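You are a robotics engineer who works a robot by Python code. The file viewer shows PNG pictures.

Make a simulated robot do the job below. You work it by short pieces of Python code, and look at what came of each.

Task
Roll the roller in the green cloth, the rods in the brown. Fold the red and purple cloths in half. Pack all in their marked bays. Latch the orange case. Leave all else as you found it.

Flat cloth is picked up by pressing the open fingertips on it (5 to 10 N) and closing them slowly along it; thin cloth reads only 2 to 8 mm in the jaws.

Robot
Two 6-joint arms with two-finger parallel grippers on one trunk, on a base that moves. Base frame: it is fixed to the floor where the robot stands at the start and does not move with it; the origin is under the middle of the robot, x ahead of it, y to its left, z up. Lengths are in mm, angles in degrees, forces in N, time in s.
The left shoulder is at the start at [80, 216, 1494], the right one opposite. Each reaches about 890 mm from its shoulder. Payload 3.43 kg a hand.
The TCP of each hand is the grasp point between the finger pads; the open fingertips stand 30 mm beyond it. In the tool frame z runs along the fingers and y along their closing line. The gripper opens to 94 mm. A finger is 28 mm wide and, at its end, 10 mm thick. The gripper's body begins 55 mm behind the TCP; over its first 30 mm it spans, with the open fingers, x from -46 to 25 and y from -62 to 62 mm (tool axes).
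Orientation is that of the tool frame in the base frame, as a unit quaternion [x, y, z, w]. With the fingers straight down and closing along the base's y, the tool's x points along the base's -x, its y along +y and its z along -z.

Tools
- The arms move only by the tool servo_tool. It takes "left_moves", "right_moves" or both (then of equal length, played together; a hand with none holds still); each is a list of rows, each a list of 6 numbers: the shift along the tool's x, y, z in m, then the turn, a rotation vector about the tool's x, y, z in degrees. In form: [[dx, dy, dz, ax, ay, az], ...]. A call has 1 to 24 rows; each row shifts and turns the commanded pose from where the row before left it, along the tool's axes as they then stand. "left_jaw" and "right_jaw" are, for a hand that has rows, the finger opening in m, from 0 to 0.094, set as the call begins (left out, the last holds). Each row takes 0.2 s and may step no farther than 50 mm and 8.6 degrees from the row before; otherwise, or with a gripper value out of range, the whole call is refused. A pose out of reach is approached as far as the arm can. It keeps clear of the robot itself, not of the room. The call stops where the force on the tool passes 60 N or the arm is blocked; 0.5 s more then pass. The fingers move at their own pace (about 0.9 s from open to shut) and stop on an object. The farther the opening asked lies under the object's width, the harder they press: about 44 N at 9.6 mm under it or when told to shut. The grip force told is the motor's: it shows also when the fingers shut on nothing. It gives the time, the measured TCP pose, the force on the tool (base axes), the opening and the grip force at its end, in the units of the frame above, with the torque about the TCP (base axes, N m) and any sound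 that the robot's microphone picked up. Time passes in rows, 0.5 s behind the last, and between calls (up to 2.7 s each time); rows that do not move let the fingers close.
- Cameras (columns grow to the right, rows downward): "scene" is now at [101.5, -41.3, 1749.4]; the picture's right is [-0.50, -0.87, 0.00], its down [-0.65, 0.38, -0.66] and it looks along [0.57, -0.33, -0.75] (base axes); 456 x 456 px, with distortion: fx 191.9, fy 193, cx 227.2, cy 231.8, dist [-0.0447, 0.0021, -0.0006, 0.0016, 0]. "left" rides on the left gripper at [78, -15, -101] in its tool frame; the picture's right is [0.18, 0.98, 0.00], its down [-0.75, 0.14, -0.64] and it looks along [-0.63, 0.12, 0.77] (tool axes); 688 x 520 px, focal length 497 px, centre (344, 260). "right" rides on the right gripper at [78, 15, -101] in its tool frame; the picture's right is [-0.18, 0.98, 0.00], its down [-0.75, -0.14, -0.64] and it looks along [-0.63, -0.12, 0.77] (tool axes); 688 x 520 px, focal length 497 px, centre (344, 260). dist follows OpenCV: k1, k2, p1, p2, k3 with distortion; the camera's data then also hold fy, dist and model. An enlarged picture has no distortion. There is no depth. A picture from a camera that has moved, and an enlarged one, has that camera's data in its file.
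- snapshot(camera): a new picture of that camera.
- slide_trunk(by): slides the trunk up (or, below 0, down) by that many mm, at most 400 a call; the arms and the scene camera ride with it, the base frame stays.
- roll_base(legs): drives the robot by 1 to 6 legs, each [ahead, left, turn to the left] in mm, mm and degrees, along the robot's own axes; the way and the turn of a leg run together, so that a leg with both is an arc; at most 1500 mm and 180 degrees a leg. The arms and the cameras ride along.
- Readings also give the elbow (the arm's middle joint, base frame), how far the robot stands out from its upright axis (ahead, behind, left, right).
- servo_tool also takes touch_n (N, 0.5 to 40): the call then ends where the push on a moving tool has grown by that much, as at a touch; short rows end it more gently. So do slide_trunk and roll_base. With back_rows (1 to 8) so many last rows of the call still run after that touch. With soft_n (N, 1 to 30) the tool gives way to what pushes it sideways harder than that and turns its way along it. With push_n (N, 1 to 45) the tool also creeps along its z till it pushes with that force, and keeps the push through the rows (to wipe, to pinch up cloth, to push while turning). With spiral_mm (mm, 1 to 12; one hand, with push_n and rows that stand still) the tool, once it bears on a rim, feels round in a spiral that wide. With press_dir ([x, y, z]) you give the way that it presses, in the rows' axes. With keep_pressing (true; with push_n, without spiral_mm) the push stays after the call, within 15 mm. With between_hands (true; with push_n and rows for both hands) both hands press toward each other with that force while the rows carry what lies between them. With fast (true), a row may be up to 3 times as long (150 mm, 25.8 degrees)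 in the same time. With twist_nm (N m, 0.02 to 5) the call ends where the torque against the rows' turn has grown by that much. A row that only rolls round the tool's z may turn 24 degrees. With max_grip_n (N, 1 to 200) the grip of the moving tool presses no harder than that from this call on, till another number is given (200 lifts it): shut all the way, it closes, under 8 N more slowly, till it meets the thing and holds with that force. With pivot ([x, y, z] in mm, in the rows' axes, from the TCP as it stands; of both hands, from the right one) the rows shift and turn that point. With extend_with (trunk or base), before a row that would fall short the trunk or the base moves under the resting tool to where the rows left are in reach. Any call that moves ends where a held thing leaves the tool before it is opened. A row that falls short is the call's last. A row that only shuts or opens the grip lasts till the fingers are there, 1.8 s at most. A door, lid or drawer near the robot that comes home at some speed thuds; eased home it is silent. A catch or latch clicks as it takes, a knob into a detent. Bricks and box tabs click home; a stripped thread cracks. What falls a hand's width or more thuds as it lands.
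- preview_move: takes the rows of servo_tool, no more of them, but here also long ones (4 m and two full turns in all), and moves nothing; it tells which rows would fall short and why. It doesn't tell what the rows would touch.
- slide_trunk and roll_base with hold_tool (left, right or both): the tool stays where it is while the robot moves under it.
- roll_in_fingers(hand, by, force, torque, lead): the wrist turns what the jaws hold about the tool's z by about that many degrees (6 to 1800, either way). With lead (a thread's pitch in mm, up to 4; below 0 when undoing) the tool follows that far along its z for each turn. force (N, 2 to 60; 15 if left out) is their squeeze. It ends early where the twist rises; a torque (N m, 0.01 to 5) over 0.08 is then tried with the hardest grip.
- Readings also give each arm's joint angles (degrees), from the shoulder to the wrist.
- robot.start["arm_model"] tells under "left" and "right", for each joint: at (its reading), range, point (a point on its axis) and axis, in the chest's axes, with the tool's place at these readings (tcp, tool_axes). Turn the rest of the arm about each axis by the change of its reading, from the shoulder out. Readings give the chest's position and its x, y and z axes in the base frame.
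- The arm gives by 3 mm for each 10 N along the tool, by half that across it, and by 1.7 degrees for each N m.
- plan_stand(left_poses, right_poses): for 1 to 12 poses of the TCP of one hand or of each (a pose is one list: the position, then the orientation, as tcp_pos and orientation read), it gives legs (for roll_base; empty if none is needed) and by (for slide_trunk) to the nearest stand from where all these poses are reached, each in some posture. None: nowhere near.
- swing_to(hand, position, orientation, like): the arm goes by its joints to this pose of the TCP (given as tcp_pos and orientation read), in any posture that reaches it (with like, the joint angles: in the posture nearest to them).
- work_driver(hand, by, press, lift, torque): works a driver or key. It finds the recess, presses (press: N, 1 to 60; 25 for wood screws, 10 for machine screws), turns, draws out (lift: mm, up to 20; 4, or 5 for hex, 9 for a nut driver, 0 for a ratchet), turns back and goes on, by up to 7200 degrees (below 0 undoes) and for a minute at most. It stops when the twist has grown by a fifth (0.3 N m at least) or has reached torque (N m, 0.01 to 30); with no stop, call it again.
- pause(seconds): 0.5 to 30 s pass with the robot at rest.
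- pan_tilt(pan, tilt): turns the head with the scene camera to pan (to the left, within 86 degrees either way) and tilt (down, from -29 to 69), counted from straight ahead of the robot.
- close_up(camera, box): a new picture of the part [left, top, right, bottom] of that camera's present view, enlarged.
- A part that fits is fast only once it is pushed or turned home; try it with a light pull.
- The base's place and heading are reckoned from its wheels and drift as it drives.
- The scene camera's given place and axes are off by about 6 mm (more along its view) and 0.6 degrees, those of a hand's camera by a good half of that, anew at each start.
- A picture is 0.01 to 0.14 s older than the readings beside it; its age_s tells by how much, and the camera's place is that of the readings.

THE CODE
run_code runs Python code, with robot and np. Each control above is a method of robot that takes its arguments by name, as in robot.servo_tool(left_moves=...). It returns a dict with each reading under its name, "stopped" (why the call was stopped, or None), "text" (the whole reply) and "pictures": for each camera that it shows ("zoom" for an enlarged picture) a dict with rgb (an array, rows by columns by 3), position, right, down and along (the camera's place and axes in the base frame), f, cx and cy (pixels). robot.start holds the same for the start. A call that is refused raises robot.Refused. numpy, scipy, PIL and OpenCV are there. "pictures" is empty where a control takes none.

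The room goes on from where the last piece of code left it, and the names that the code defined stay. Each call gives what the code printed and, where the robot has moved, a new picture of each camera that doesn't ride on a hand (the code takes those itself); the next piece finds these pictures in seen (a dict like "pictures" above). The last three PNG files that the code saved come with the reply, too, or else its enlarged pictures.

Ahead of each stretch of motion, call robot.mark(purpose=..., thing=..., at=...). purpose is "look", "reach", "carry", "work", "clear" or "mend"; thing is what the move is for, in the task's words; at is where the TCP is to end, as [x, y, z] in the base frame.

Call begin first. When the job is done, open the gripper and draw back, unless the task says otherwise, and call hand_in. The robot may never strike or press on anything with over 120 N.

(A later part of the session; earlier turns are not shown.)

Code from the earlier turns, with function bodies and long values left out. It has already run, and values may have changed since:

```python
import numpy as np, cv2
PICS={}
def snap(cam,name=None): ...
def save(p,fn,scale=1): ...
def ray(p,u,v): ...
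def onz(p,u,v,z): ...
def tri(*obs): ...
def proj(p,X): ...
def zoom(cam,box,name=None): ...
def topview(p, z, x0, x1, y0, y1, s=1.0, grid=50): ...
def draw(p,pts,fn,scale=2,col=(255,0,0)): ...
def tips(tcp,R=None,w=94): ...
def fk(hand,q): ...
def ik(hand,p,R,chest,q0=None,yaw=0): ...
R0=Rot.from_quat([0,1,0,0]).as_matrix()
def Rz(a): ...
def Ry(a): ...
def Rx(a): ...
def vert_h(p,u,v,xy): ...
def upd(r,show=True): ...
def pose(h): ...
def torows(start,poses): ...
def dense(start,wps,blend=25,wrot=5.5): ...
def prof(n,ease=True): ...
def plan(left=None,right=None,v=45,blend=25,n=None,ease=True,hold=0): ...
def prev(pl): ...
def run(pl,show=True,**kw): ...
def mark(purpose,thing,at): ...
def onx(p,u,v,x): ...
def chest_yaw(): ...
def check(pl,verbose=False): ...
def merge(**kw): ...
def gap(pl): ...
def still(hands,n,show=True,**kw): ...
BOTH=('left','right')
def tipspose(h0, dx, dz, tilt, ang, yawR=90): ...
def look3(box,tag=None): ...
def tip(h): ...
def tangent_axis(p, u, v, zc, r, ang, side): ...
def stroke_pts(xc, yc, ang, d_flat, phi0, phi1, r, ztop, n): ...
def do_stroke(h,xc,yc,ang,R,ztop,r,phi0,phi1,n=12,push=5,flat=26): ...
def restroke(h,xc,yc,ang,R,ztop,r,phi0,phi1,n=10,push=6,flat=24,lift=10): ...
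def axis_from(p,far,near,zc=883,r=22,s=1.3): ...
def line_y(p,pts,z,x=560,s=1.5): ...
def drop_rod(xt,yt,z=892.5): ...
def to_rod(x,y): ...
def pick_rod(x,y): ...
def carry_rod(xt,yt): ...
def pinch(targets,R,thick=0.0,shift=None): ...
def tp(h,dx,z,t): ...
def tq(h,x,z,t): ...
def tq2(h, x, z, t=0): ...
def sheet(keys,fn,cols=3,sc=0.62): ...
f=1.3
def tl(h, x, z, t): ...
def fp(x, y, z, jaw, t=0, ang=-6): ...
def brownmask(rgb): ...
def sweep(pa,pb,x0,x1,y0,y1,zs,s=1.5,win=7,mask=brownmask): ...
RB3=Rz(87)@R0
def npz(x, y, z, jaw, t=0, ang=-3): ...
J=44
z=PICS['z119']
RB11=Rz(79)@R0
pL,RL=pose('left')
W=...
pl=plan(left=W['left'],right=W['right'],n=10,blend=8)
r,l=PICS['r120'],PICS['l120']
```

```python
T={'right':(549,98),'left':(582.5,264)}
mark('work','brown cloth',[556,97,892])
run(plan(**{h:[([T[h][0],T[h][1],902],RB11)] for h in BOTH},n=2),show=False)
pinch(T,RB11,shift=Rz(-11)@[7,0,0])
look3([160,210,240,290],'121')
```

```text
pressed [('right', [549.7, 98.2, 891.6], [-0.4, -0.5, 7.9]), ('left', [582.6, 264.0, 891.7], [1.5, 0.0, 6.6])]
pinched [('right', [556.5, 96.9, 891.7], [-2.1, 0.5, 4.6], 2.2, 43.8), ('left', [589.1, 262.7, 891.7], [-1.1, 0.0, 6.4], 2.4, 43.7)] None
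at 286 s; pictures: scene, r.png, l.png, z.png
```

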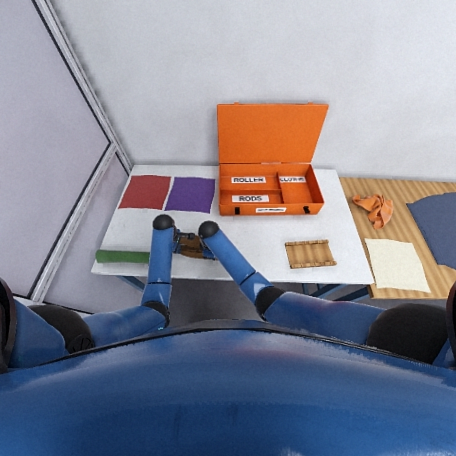

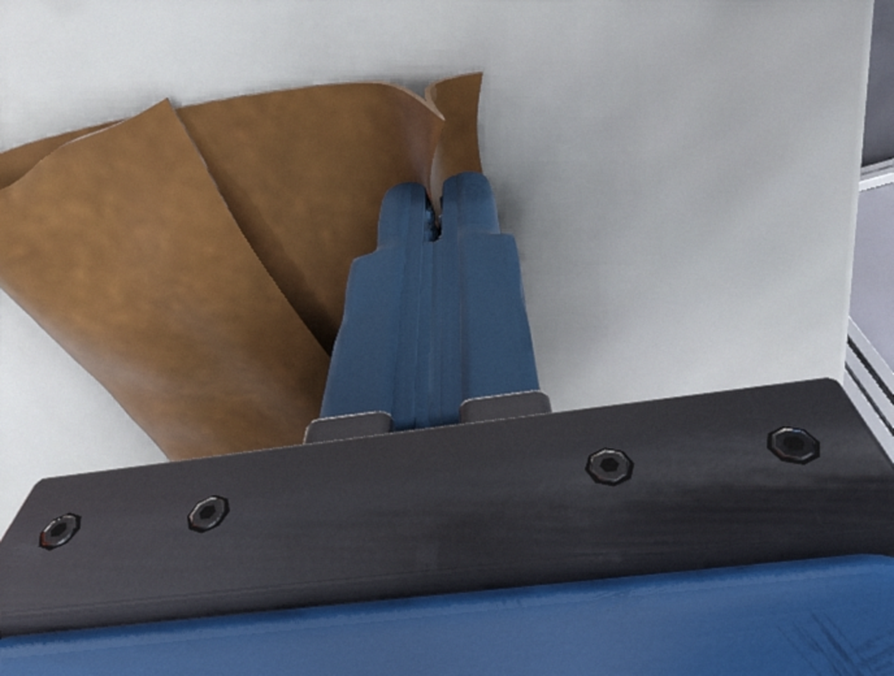

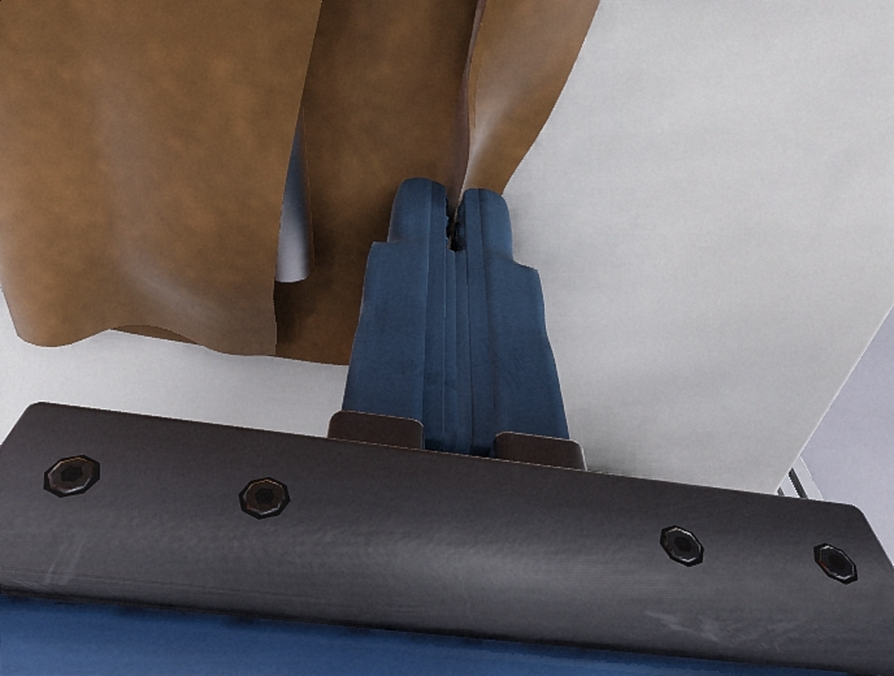

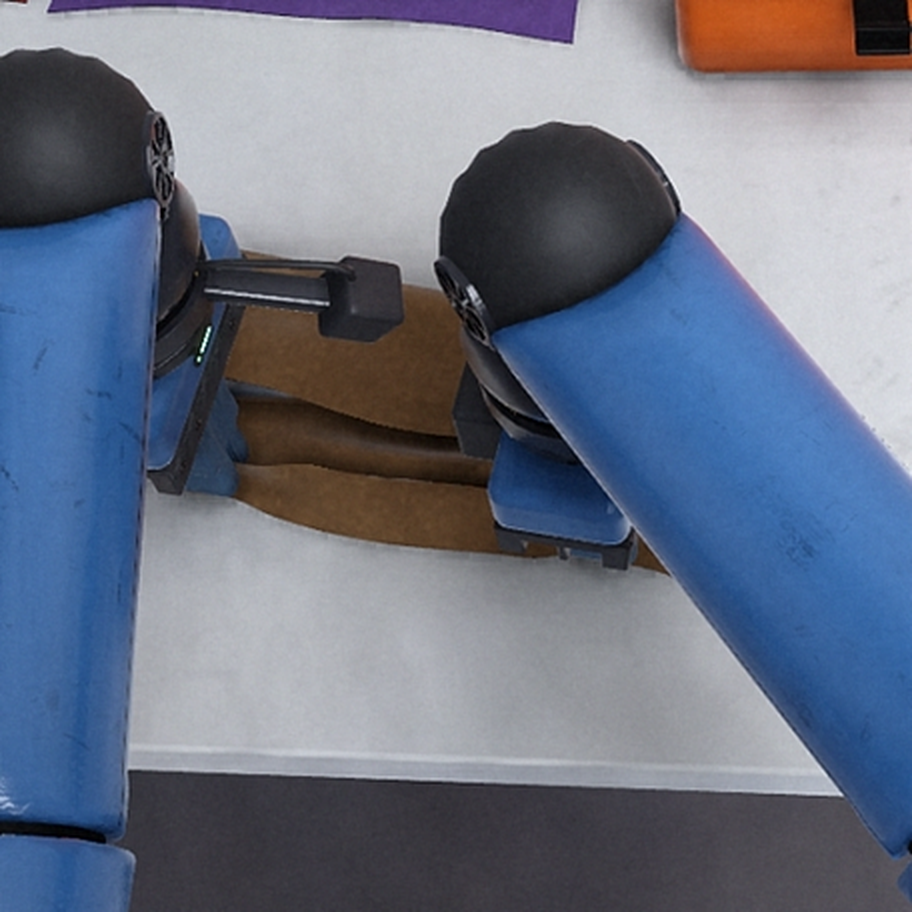

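```python
T0={h:tip(h) for h in BOTH}
arcR=[(3,12),(14,24),(34,30),(60,30),(84,27)]
arcL=[(2,11),(10,22),(27,29),(50,31),(76,31)]
W={'right':[tipspose(T0['right'],a,b,0,-11) for a,b in arcR],'left':[tipspose(T0['left'],a,b,0,-11) for a,b in arcL]}
pl=plan(left=W['left'],right=W['right'],n=20,blend=6); check(pl); print(gap(pl))
mark('work','brown cloth',tipspose(T0['right'],122,20,0,-11)[0])
run(pl)
look3([160,205,240,285],'122')
```

```text
left rows 20 ik worst 0.0 elbow min z 1094 end q [  1.  19.   0.  79.  -0. -98.  79.]
right rows 20 ik worst 0.0 elbow min z 1116 end q [-31.  29.   0.  64.   0. -92. -49.]
87
t 290.6 stopped None
  left [664.0, 248.4, 919.1] F [-1.7, -0.1, -1.9] w 2.5 g 26.6 q [0.6, 19.0, 0.0, 78.8, 0.0, -97.7, 79.1]
  right [638.1, 81.4, 915.9] F [0.0, 2.0, 0.8] w 2.4 g 27.6 q [-31.1, 28.2, 0.0, 63.8, -0.3, -91.9, -48.5]
  > left joints allow a turn about the tool's z of: [250.0, -90.0]
  > right joints allow a turn about the tool's z of: [220.0, -120.0]
  base [106.7, 33.5, -0.7] chest [109.3, 33.9, 1449.1]
at 291 s; pictures: scene, r.png, l.png, z.png
```

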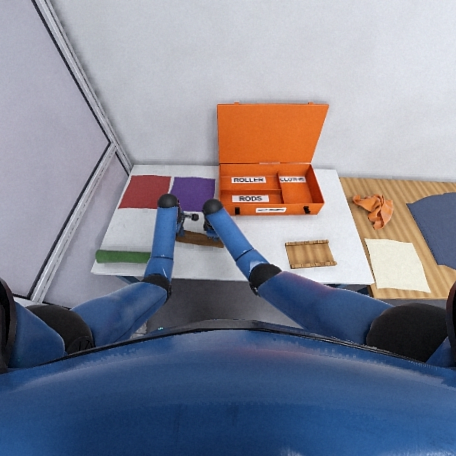

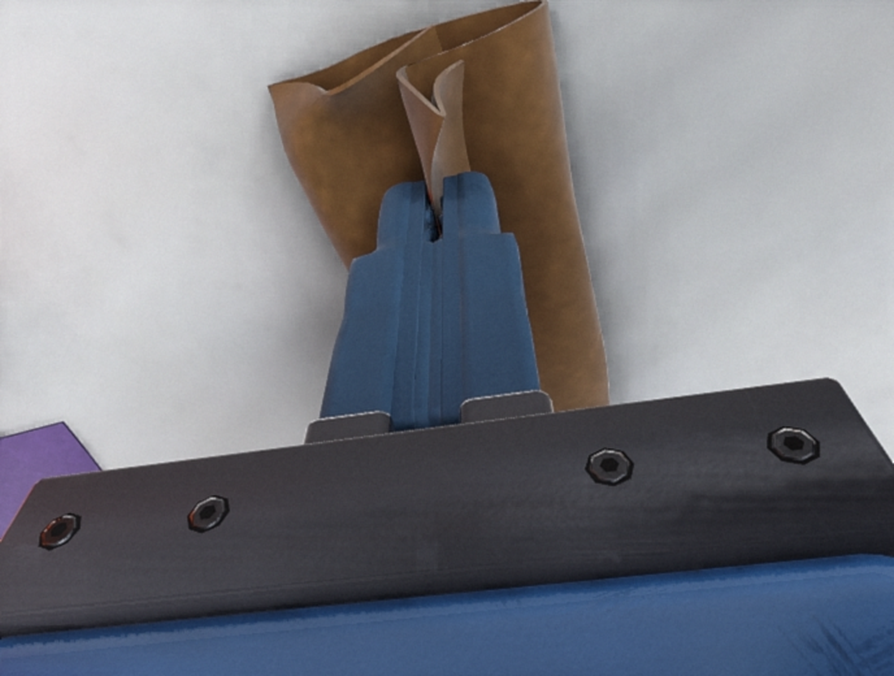

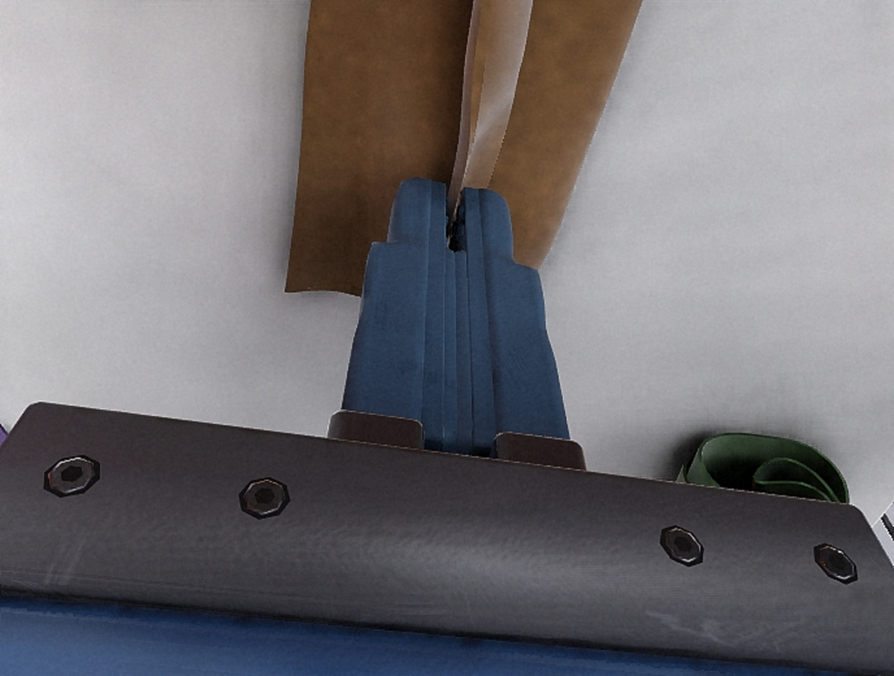

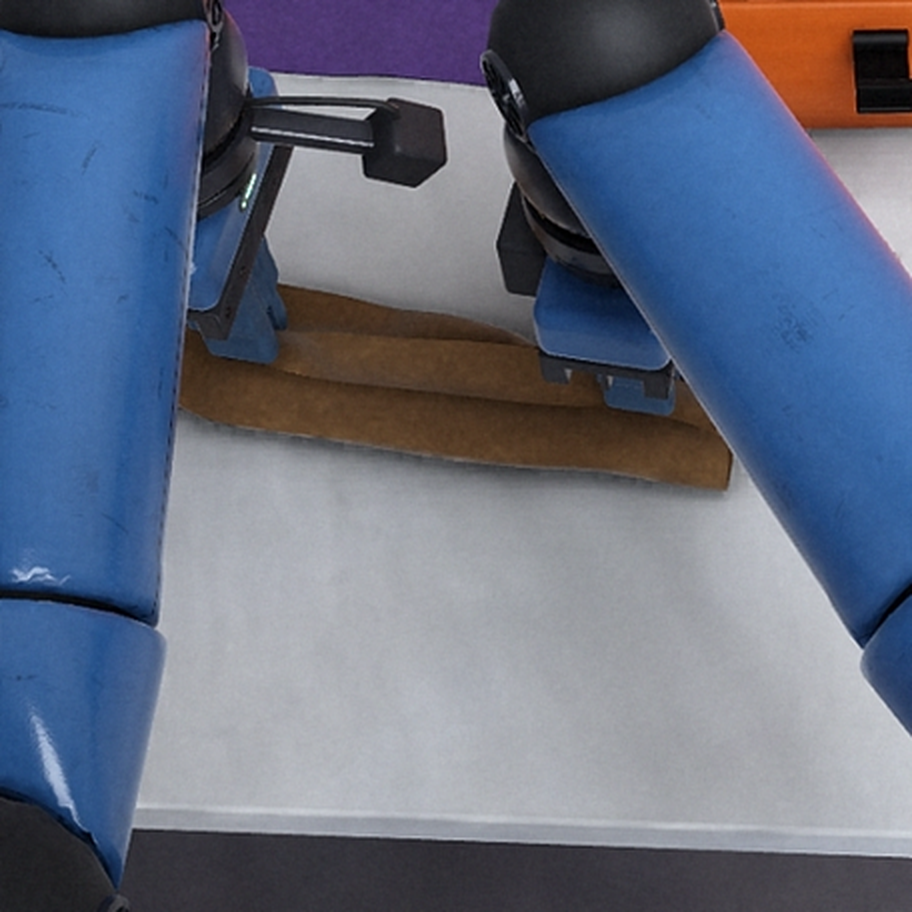

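```python
r,l=PICS['r122'],PICS['l122']
def mm(p,d): return {nm:onz(p,u/f,v/f,zz).round(1).tolist() for nm,(u,v,zz) in d.items()}
print('R',mm(r,dict(far=(269,86,863),far2=(305,200,868),near=(547,3,863),near2=(575,200,866),near3=(607,380,866),innerhem=(432,28,866))))
print('L',mm(l,dict(far=(286,290,863),far2=(302,120,864),near=(545,260,867),near2=(610,90,867))))
save(zoom('right',[190,0,450,200]),'r.png',1.3); save(zoom('scene',[176,232,226,256]),'z.png',2)
```

```text
R {'far': [667.5, 39.5, 863.0], 'far2': [672.3, 66.6, 868.0], 'near': [601.9, 46.4, 863.0], 'near2': [608.2, 93.0, 866.0], 'near3': [614.7, 159.2, 866.0], 'innerhem': [626.7, 41.2, 866.0]}
L {'far': [712.2, 281.5, 863.0], 'far2': [699.5, 229.6, 864.0], 'near': [636.7, 268.6, 867.0], 'near2': [625.8, 221.7, 867.0]}
at 291 s; pictures: r.png, z.png
```

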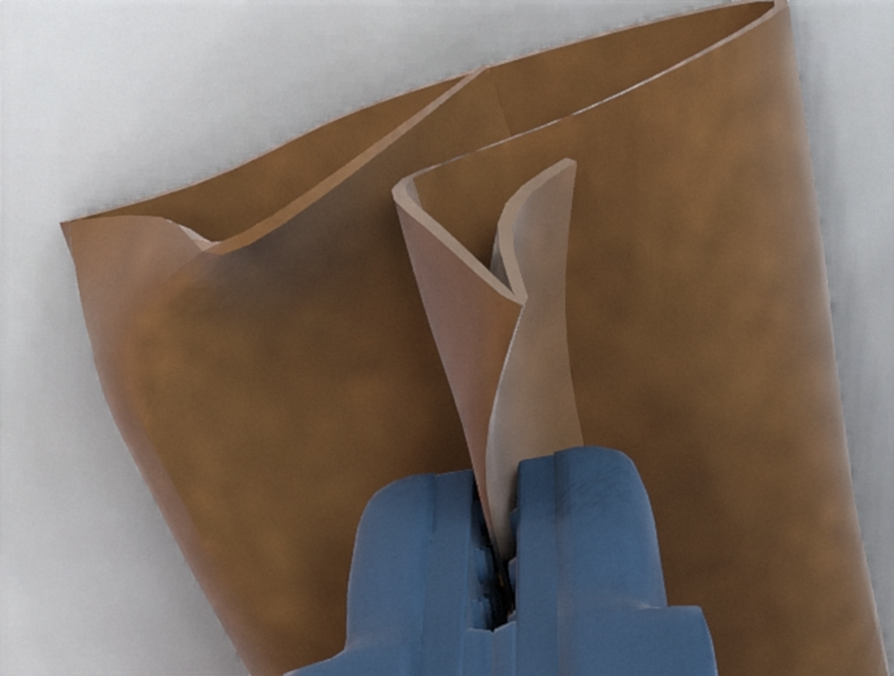

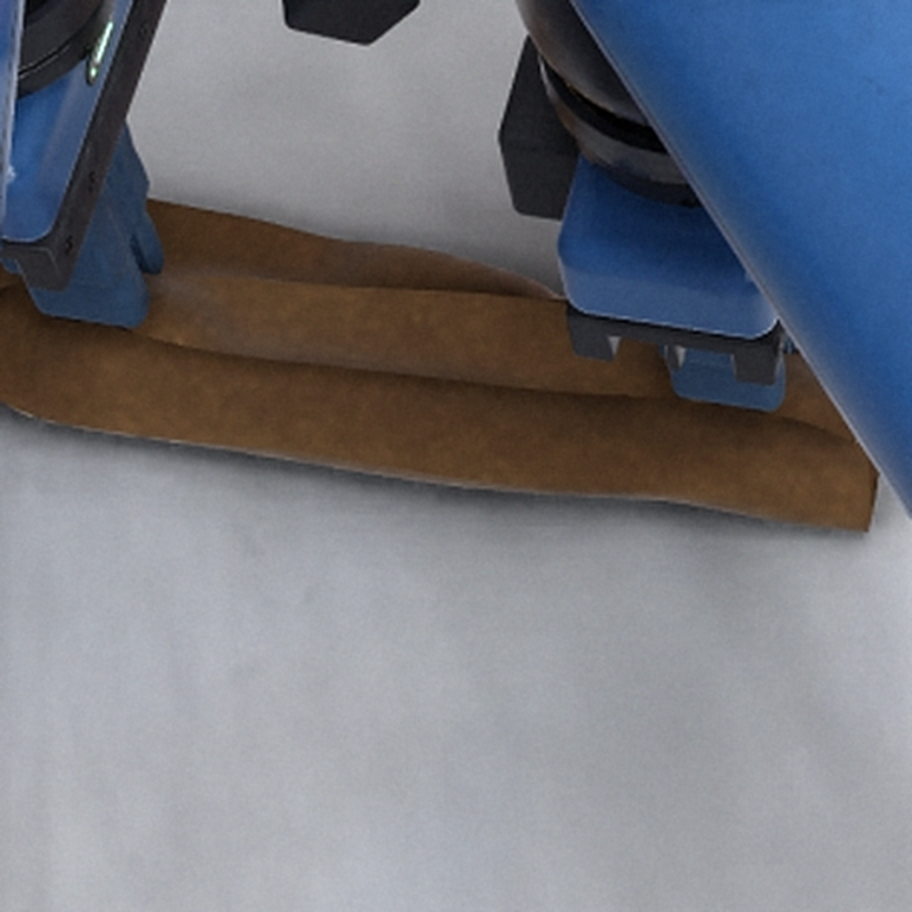

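```python
W={'right':[tipspose([658,78.5,886],0,0,0,-9),tipspose([678,76,882],0,0,0,-6)],'left':[tipspose([670,247,888],0,0,0,-9),tipspose([678,245.5,885],0,0,0,-6)]}
pl=plan(left=W['left'],right=W['right'],n=16,blend=6); check(pl); print(gap(pl))
mark('work','brown cloth',pl['right'][-1][0])
run(pl)
look3([160,205,240,285],'123')
```

```text
left rows 16 ik worst 0.0 elbow min z 1119 end q [  0.  21.   0.  74.  -0. -96.  84.]
right rows 16 ik worst 0.0 elbow min z 1148 end q [-28.  36.   0.  50.   0. -86. -56.]
86
t 294.9 stopped None
  left [678.1, 245.3, 915.9] F [-1.7, -0.3, -1.7] w 2.5 g 26.7 q [0.3, 21.5, 0.0, 74.4, 0.1, -95.9, 84.1]
  right [678.7, 76.1, 912.3] F [-0.7, 2.2, 0.8] w 2.4 g 27.1 q [-28.4, 35.7, 0.0, 50.3, -0.1, -86.1, -56.1]
  > left joints allow a turn about the tool's z of: [250.0, -80.0]
  > right joints allow a turn about the tool's z of: [220.0, -110.0]
  base [106.7, 33.5, -0.7] chest [109.3, 33.9, 1449.1]
at 295 s; pictures: scene, r.png, l.png, z.png
```

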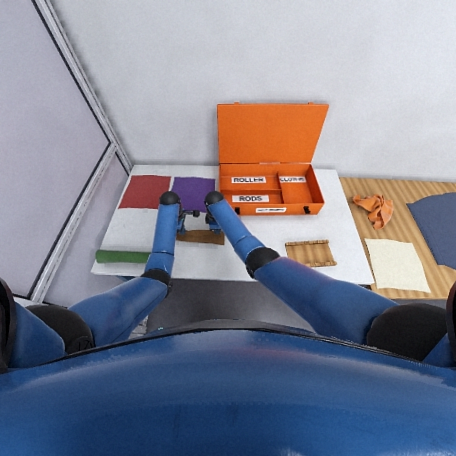

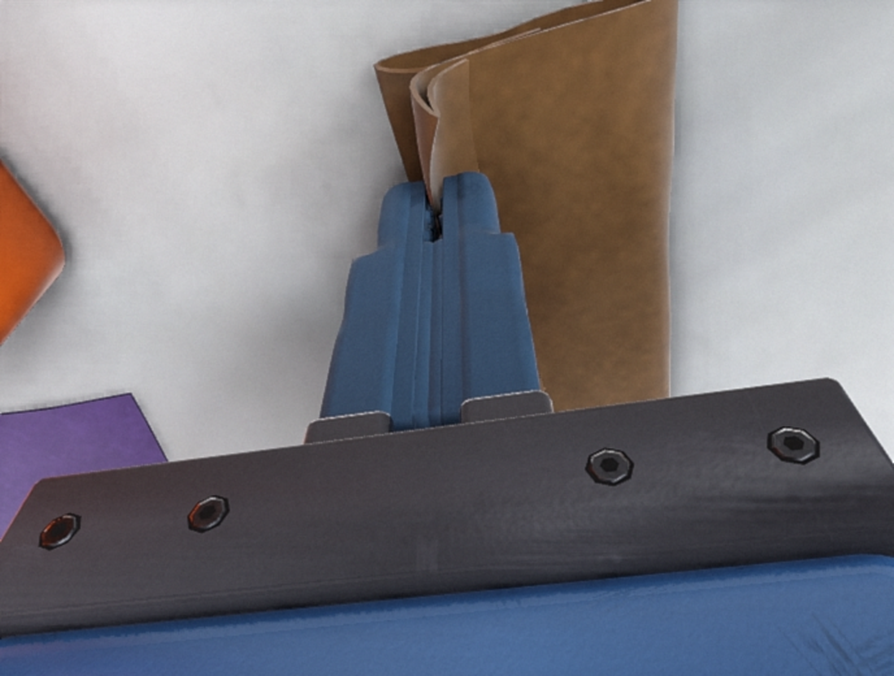

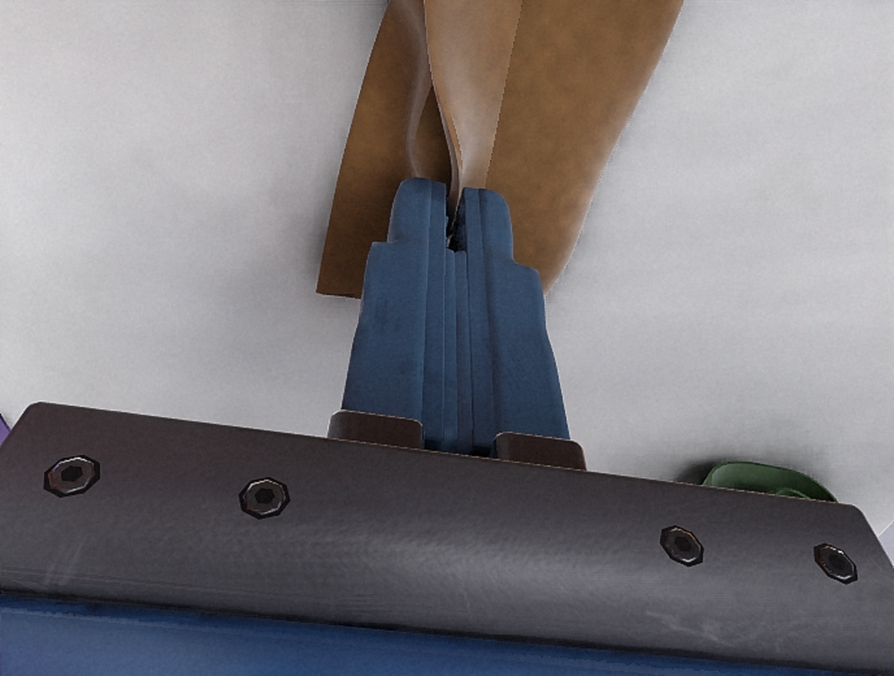

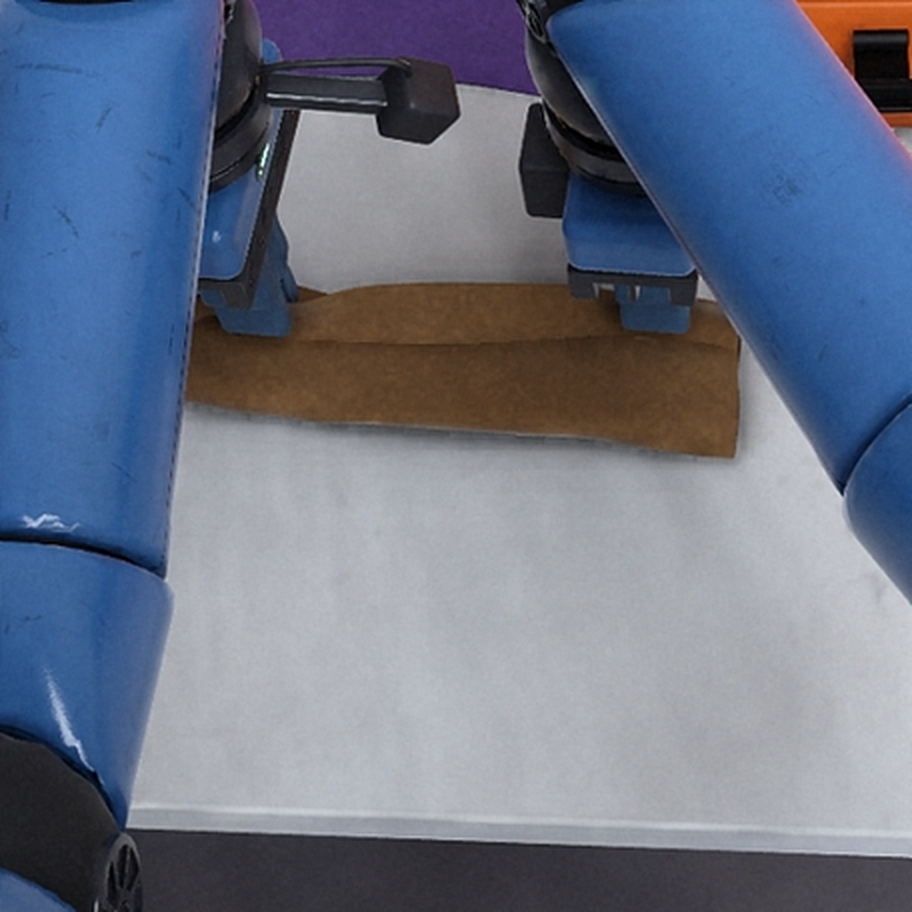

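```python
r,l=PICS['r123'],PICS['l123']
print('R',mm(r,dict(far=(374,66,863),far2=(402,180,866),near=(676,3,863),near2=(671,200,866),near3=(669,380,866),innerhem=(540,30,866))))
print('L',mm(l,dict(far=(317,292,863),far2=(342,150,864),far3=(388,5,866),near=(552,280,867),near2=(620,130,867),near3=(680,5,867))))
save(zoom('right',[270,0,540,200]),'r.png',1.3)
```

```text
R {'far': [685.1, 38.6, 863.0], 'far2': [687.6, 65.3, 866.0], 'near': [619.2, 45.0, 863.0], 'near2': [624.3, 90.0, 866.0], 'near3': [629.6, 153.7, 866.0], 'innerhem': [648.0, 41.1, 866.0]}
L {'far': [713.4, 279.7, 863.0], 'far2': [704.8, 235.0, 864.0], 'far3': [693.8, 201.0, 866.0], 'near': [646.7, 267.7, 867.0], 'near2': [638.3, 223.7, 867.0], 'near3': [632.4, 196.2, 867.0]}
at 295 s; pictures: r.png
```

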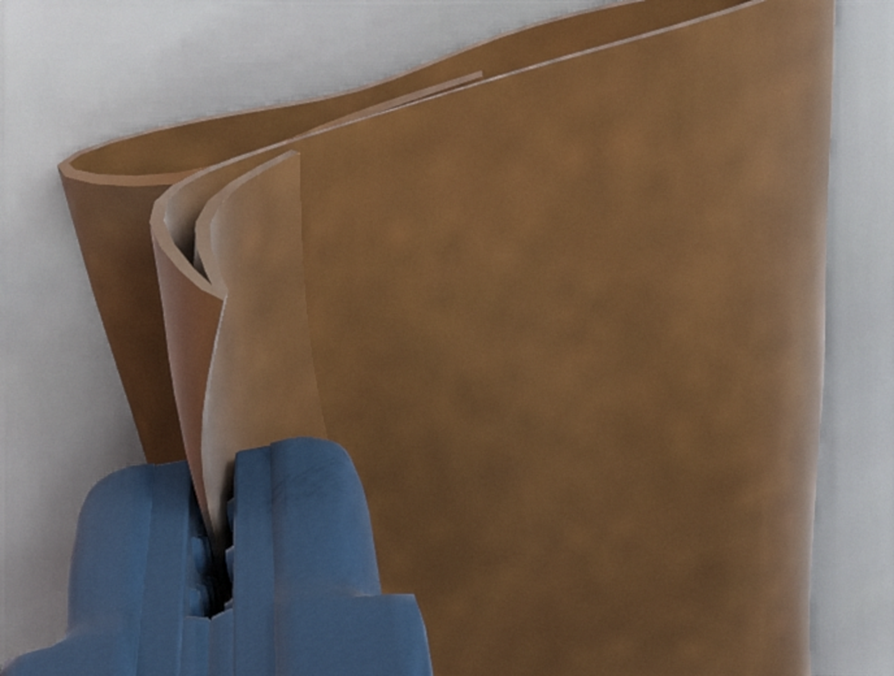

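```python
T1={h:tip(h) for h in BOTH}
J=40
# the near pad stays about where it is, the far finger goes away
W={h:[npz(T1[h][0]+1,T1[h][1],T1[h][2]-1,J,4,-6)] for h in BOTH}
pl=plan(left=W['left'],right=W['right'],n=3,ease=False); pl=merge(left=(pl['left'],1),right=(pl['right'],1)); check(pl); print(gap(pl))
mark('work','brown cloth',pl['right'][-1][0])
run(pl,left_jaw=J/1000,right_jaw=J/1000)
look3([160,205,240,285],'124')
```

```text
left rows 4 ik worst 0.0 elbow min z 1126 end q [  0.  22.   0.  73.   0. -91.  84.]
right rows 4 ik worst 0.0 elbow min z 1177 end q [-28.  37.   0.  48.  -2. -82. -56.]
86
t 296.9 stopped None
  left [697.1, 244.2, 916.1] F [-0.5, -1.1, -3.1] w 40.6 g 0.1 q [0.3, 22.2, 0.0, 73.2, 0.5, -91.4, 84.6]
  right [697.5, 74.1, 912.4] F [-1.4, 1.3, 0.4] w 40.4 g 0.1 q [-27.9, 36.8, 0.0, 48.4, -1.8, -82.0, -56.8]
  > left joints allow a turn about the tool's z of: [250.0, -80.0]
  > right joints allow a turn about the tool's z of: [220.0, -110.0]
  base [106.7, 33.5, -0.7] chest [109.6, 34.0, 1449.1]
at 297 s; pictures: scene, r.png, l.png, z.png
```

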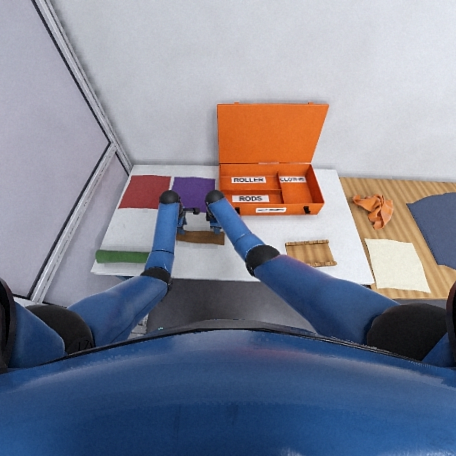

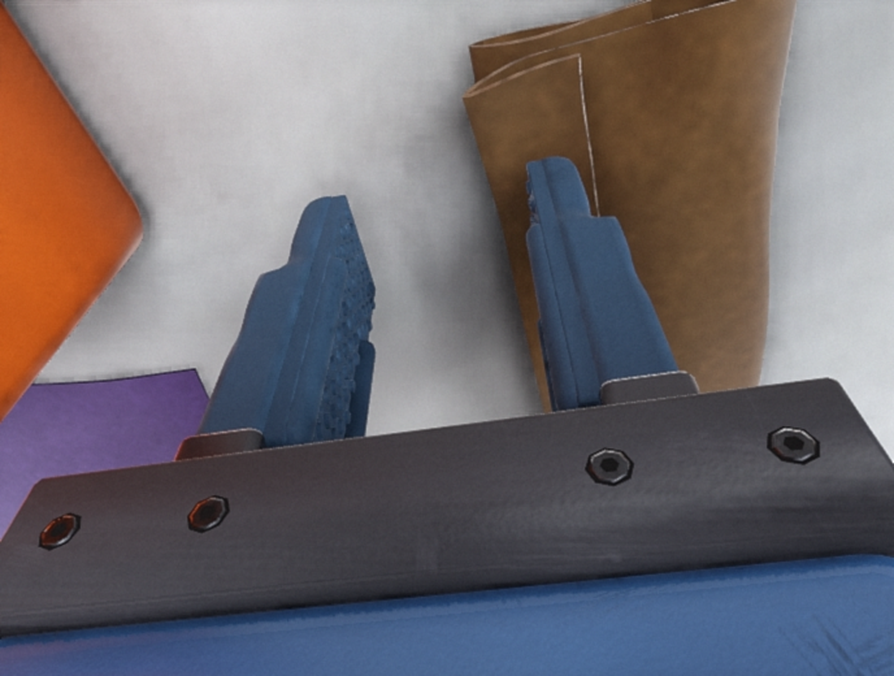

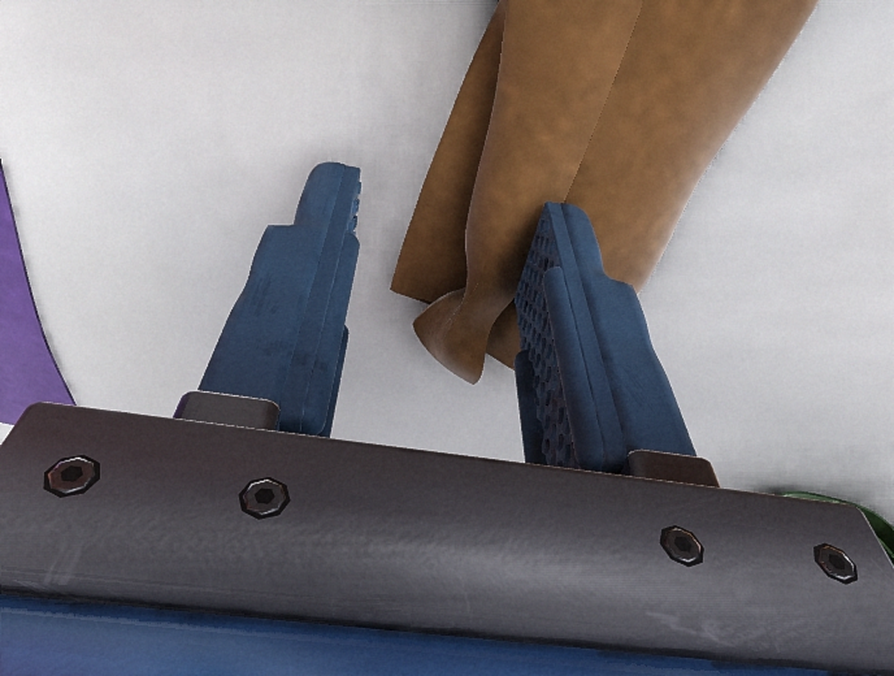

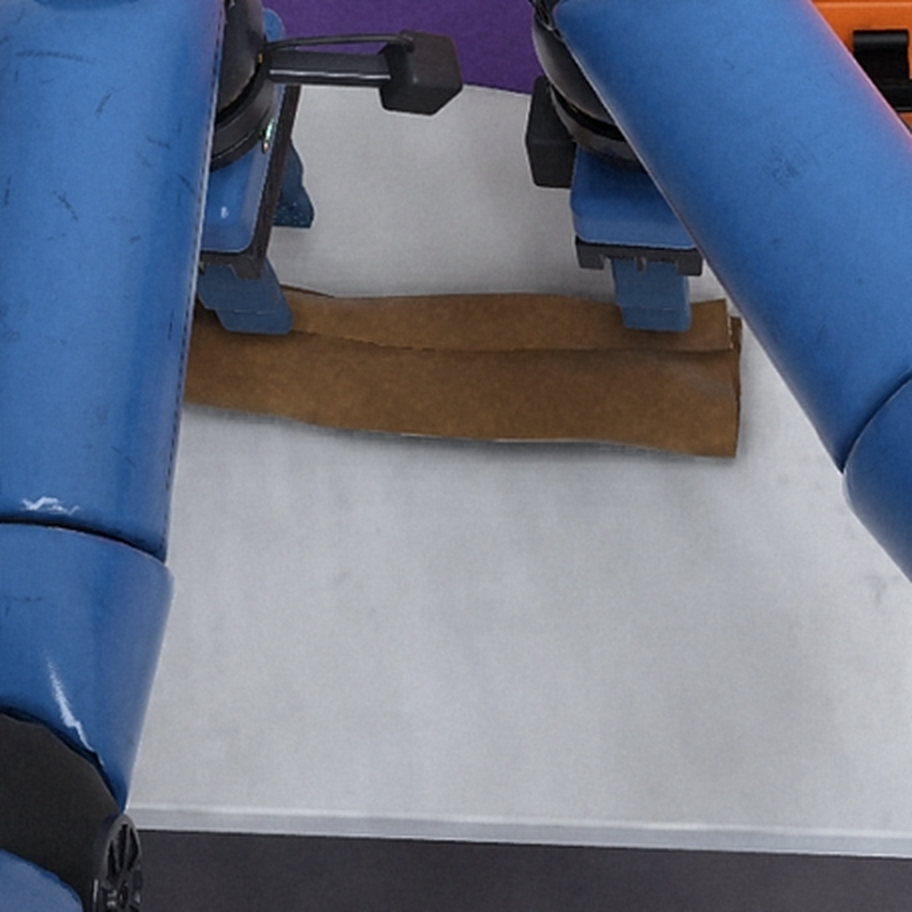

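```python
r,l=PICS['r124'],PICS['l124']
print('R',mm(r,dict(far=(469,45,863),A=(464,97,878),A2=(500,230,876),hem=(580,55,878),hem2=(596,210,878),near=(778,130,866),innerhem=(652,10,866))))
print('L',mm(l,dict(far=(391,290,863),far2=(440,150,864),A=(482,150,880),A2=(503,20,878),hem=(585,150,880),hem2=(635,10,878),near=(715,150,867))))
save(zoom('right',[330,0,560,175]),'r.png',1.3); save(zoom('left',[270,140,490,310]),'l.png',1.3); save(zoom('scene',[174,226,226,252]),'z.png',2)
```

```text
R {'far': [685.5, 38.0, 863.0], 'A': [687.5, 43.6, 878.0], 'A2': [687.8, 77.6, 876.0], 'hem': [663.2, 41.5, 878.0], 'hem2': [664.9, 76.6, 878.0], 'near': [622.2, 73.3, 866.0], 'innerhem': [647.3, 40.5, 866.0]}
L {'far': [714.4, 276.8, 863.0], 'far2': [703.4, 232.0, 864.0], 'A': [693.4, 224.1, 880.0], 'A2': [692.5, 197.9, 878.0], 'hem': [671.0, 221.6, 880.0], 'hem2': [667.3, 193.5, 878.0], 'near': [638.5, 223.3, 867.0]}
at 297 s; pictures: r.png, l.png, z.png
```

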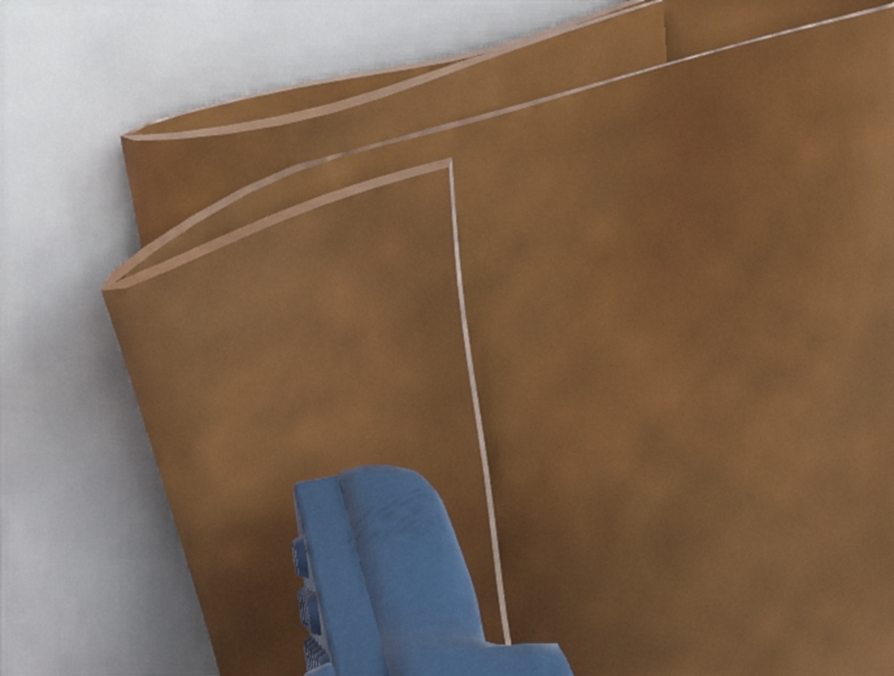

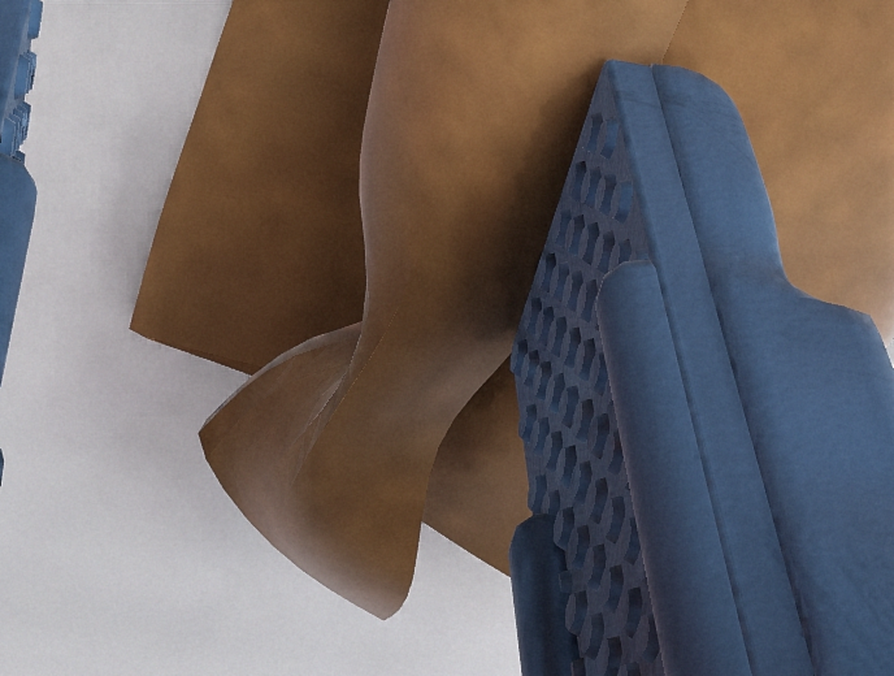

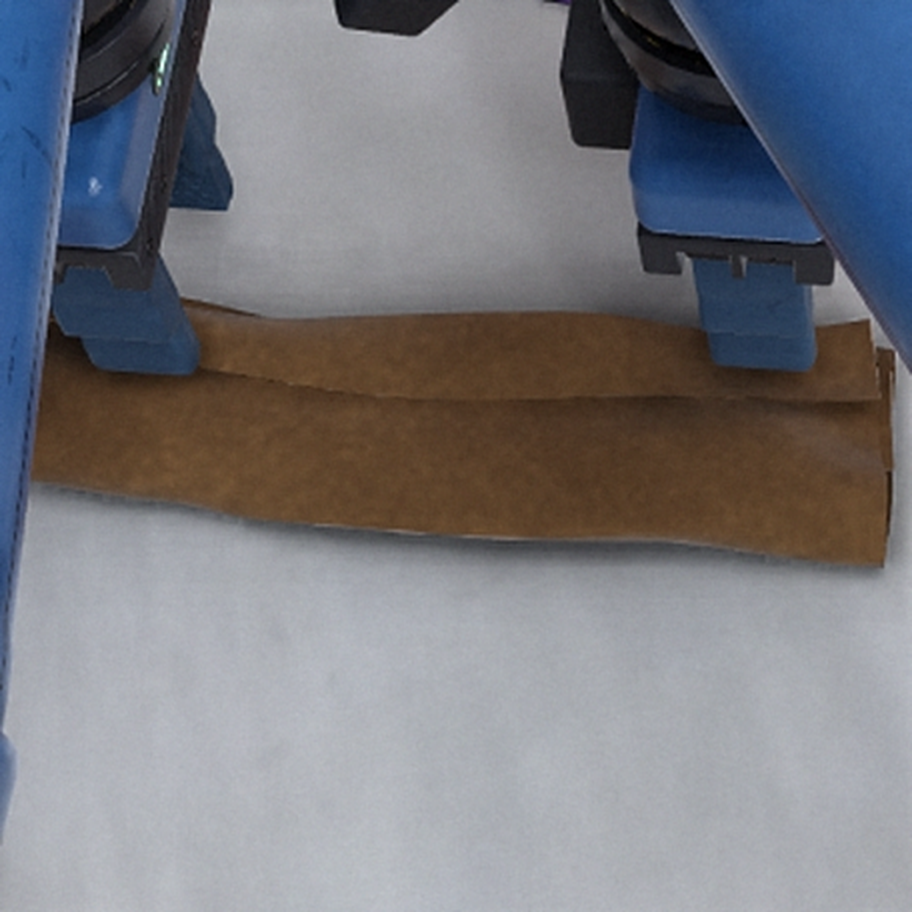

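```python
zr=zoom('right',[330,0,560,175],'zr124'); zs=zoom('scene',[208,234,226,252],'zs124'); save(zs,'z.png',2)
zl=zoom('left',[270,140,490,310],'zl124')
for nm,(u,v) in dict(hem=(451,160),A=(105,290),far=(123,137)).items():
    print(nm,[onz(zr,u/f,v/f,zz).round(1).tolist() for zz in (863,870,877,884)])
for nm,(u,v) in dict(tipcorner=(385,618),c2=(200,432),far=(131,328),hemfoot=(440,440)).items():
    print('L',nm,[onz(zl,u/f,v/f,zz).round(1).tolist() for zz in (863,872,882,892)])
```

```text
hem [[662.6, 46.2, 863.0], [662.9, 43.9, 870.0], [663.2, 41.6, 877.0], [663.5, 39.3, 884.0]]
A [[689.7, 48.8, 863.0], [688.8, 46.4, 870.0], [687.8, 44.0, 877.0], [686.8, 41.6, 884.0]]
far [[685.5, 38.3, 863.0], [684.7, 36.3, 870.0], [683.9, 34.4, 877.0], [683.1, 32.5, 884.0]]
L tipcorner [[686.2, 310.5, 863.0], [686.8, 302.1, 872.0], [687.5, 292.8, 882.0], [688.2, 283.5, 892.0]]
L c2 [[707.3, 288.2, 863.0], [706.7, 281.1, 872.0], [706.0, 273.2, 882.0], [705.3, 265.3, 892.0]]
L far [[714.5, 276.5, 863.0], [713.5, 270.1, 872.0], [712.3, 263.0, 882.0], [711.2, 255.9, 892.0]]
L hemfoot [[683.5, 285.9, 863.0], [684.3, 278.9, 872.0], [685.1, 271.2, 882.0], [686.0, 263.5, 892.0]]
at 297 s; pictures: z.png
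```

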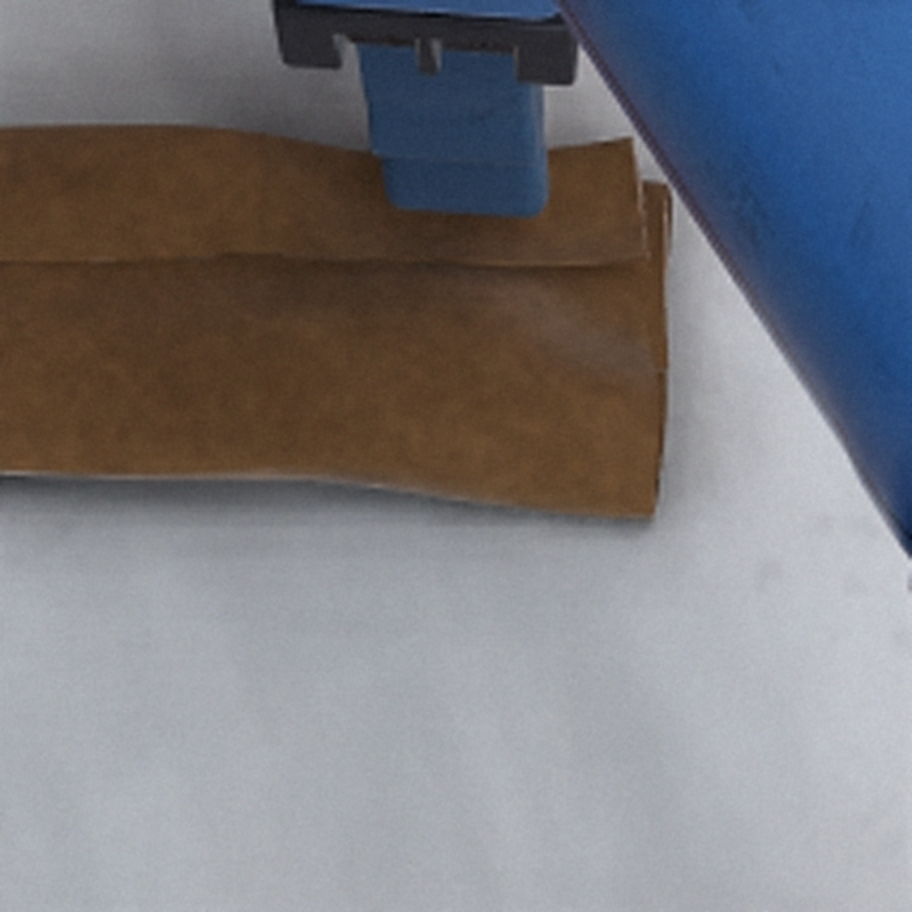

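```python
def two(pa,ua,pb,ub):
    out=[]
    for zz in np.arange(858,895,1.0):
        a=onz(pa,*ua,zz); b=onz(pb,*ub,zz); out.append((zz,*(a-b)[:2],*a[:2]))
    return np.array(out)
ref=two(zr,(123/f,137/f),zs,(668/2,185/2)); print('bias at far corner',ref[5].round(1))
b=ref[5][1:3]
for nm,(ua,ub) in dict(hem=((451,160),(646,260)),A=((105,290),(632,138)),inner=((662,2),(665,370))).items():
    t=two(zr,np.array(ua)/f,zs,np.array(ub)/2); e=np.linalg.norm(t[:,1:3]-b,axis=1); print(nm,t[e.argmin()].round(1),e.min().round(1))
```

```text
bias at far corner [863.    5.4  -1.3 685.5  38.3]
hem [875.    5.3  -1.3 663.1  42.2] 0.1
A [876.    5.4  -1.7 687.9  44.3] 0.3
inner [864.    5.9  -1.1 647.1  39.2] 0.5
at 297 s; pictures: none, as the robot has not moved
```

```python
J=40; t_=10
W={'right':[npz(676,72,893,J,6,-6),npz(655,57,890,J,t_,-3),npz(654,56,872,J,t_,-3)],
   'left':[npz(676,246,897,J,6,-6),npz(660,270,897,J,t_,-8),npz(663,285,890,J,t_,-8),npz(664,285,875,J,t_,-8)]}
pl=plan(left=W['left'],right=W['right'],n=8,blend=5); check(pl); print(gap(pl))
mark('reach','brown cloth',pl['right'][-1][0])
run(pl)
look3([160,205,240,285],'125')
```

```text
left rows 8 ik worst 0.0 elbow min z 1109 end q [  6.  16.   0.  81.   2. -87.  77.]
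right rows 8 ik worst 0.0 elbow min z 1137 end q [-29.  25.   0.  66.  -5. -83. -59.]
89
t 299.0 stopped None
  left [677.7, 282.5, 908.1] F [0.8, 1.1, -0.5] w 40.6 g 0.0 q [5.4, 15.5, 0.0, 81.2, 1.8, -86.8, 77.2]
  right [668.4, 54.7, 905.5] F [0.3, 1.3, 1.7] w 40.4 g 0.1 q [-28.9, 25.2, 0.0, 66.1, -5.4, -82.8, -58.1]
  > left joints allow a turn about the tool's z of: [250.0, -90.0]
  > right joints allow a turn about the tool's z of: [230.0, -110.0]
  base [106.7, 33.5, -0.7] chest [109.1, 33.7, 1449.1]
at 299 s; pictures: scene, r.png, l.png, z.png
```

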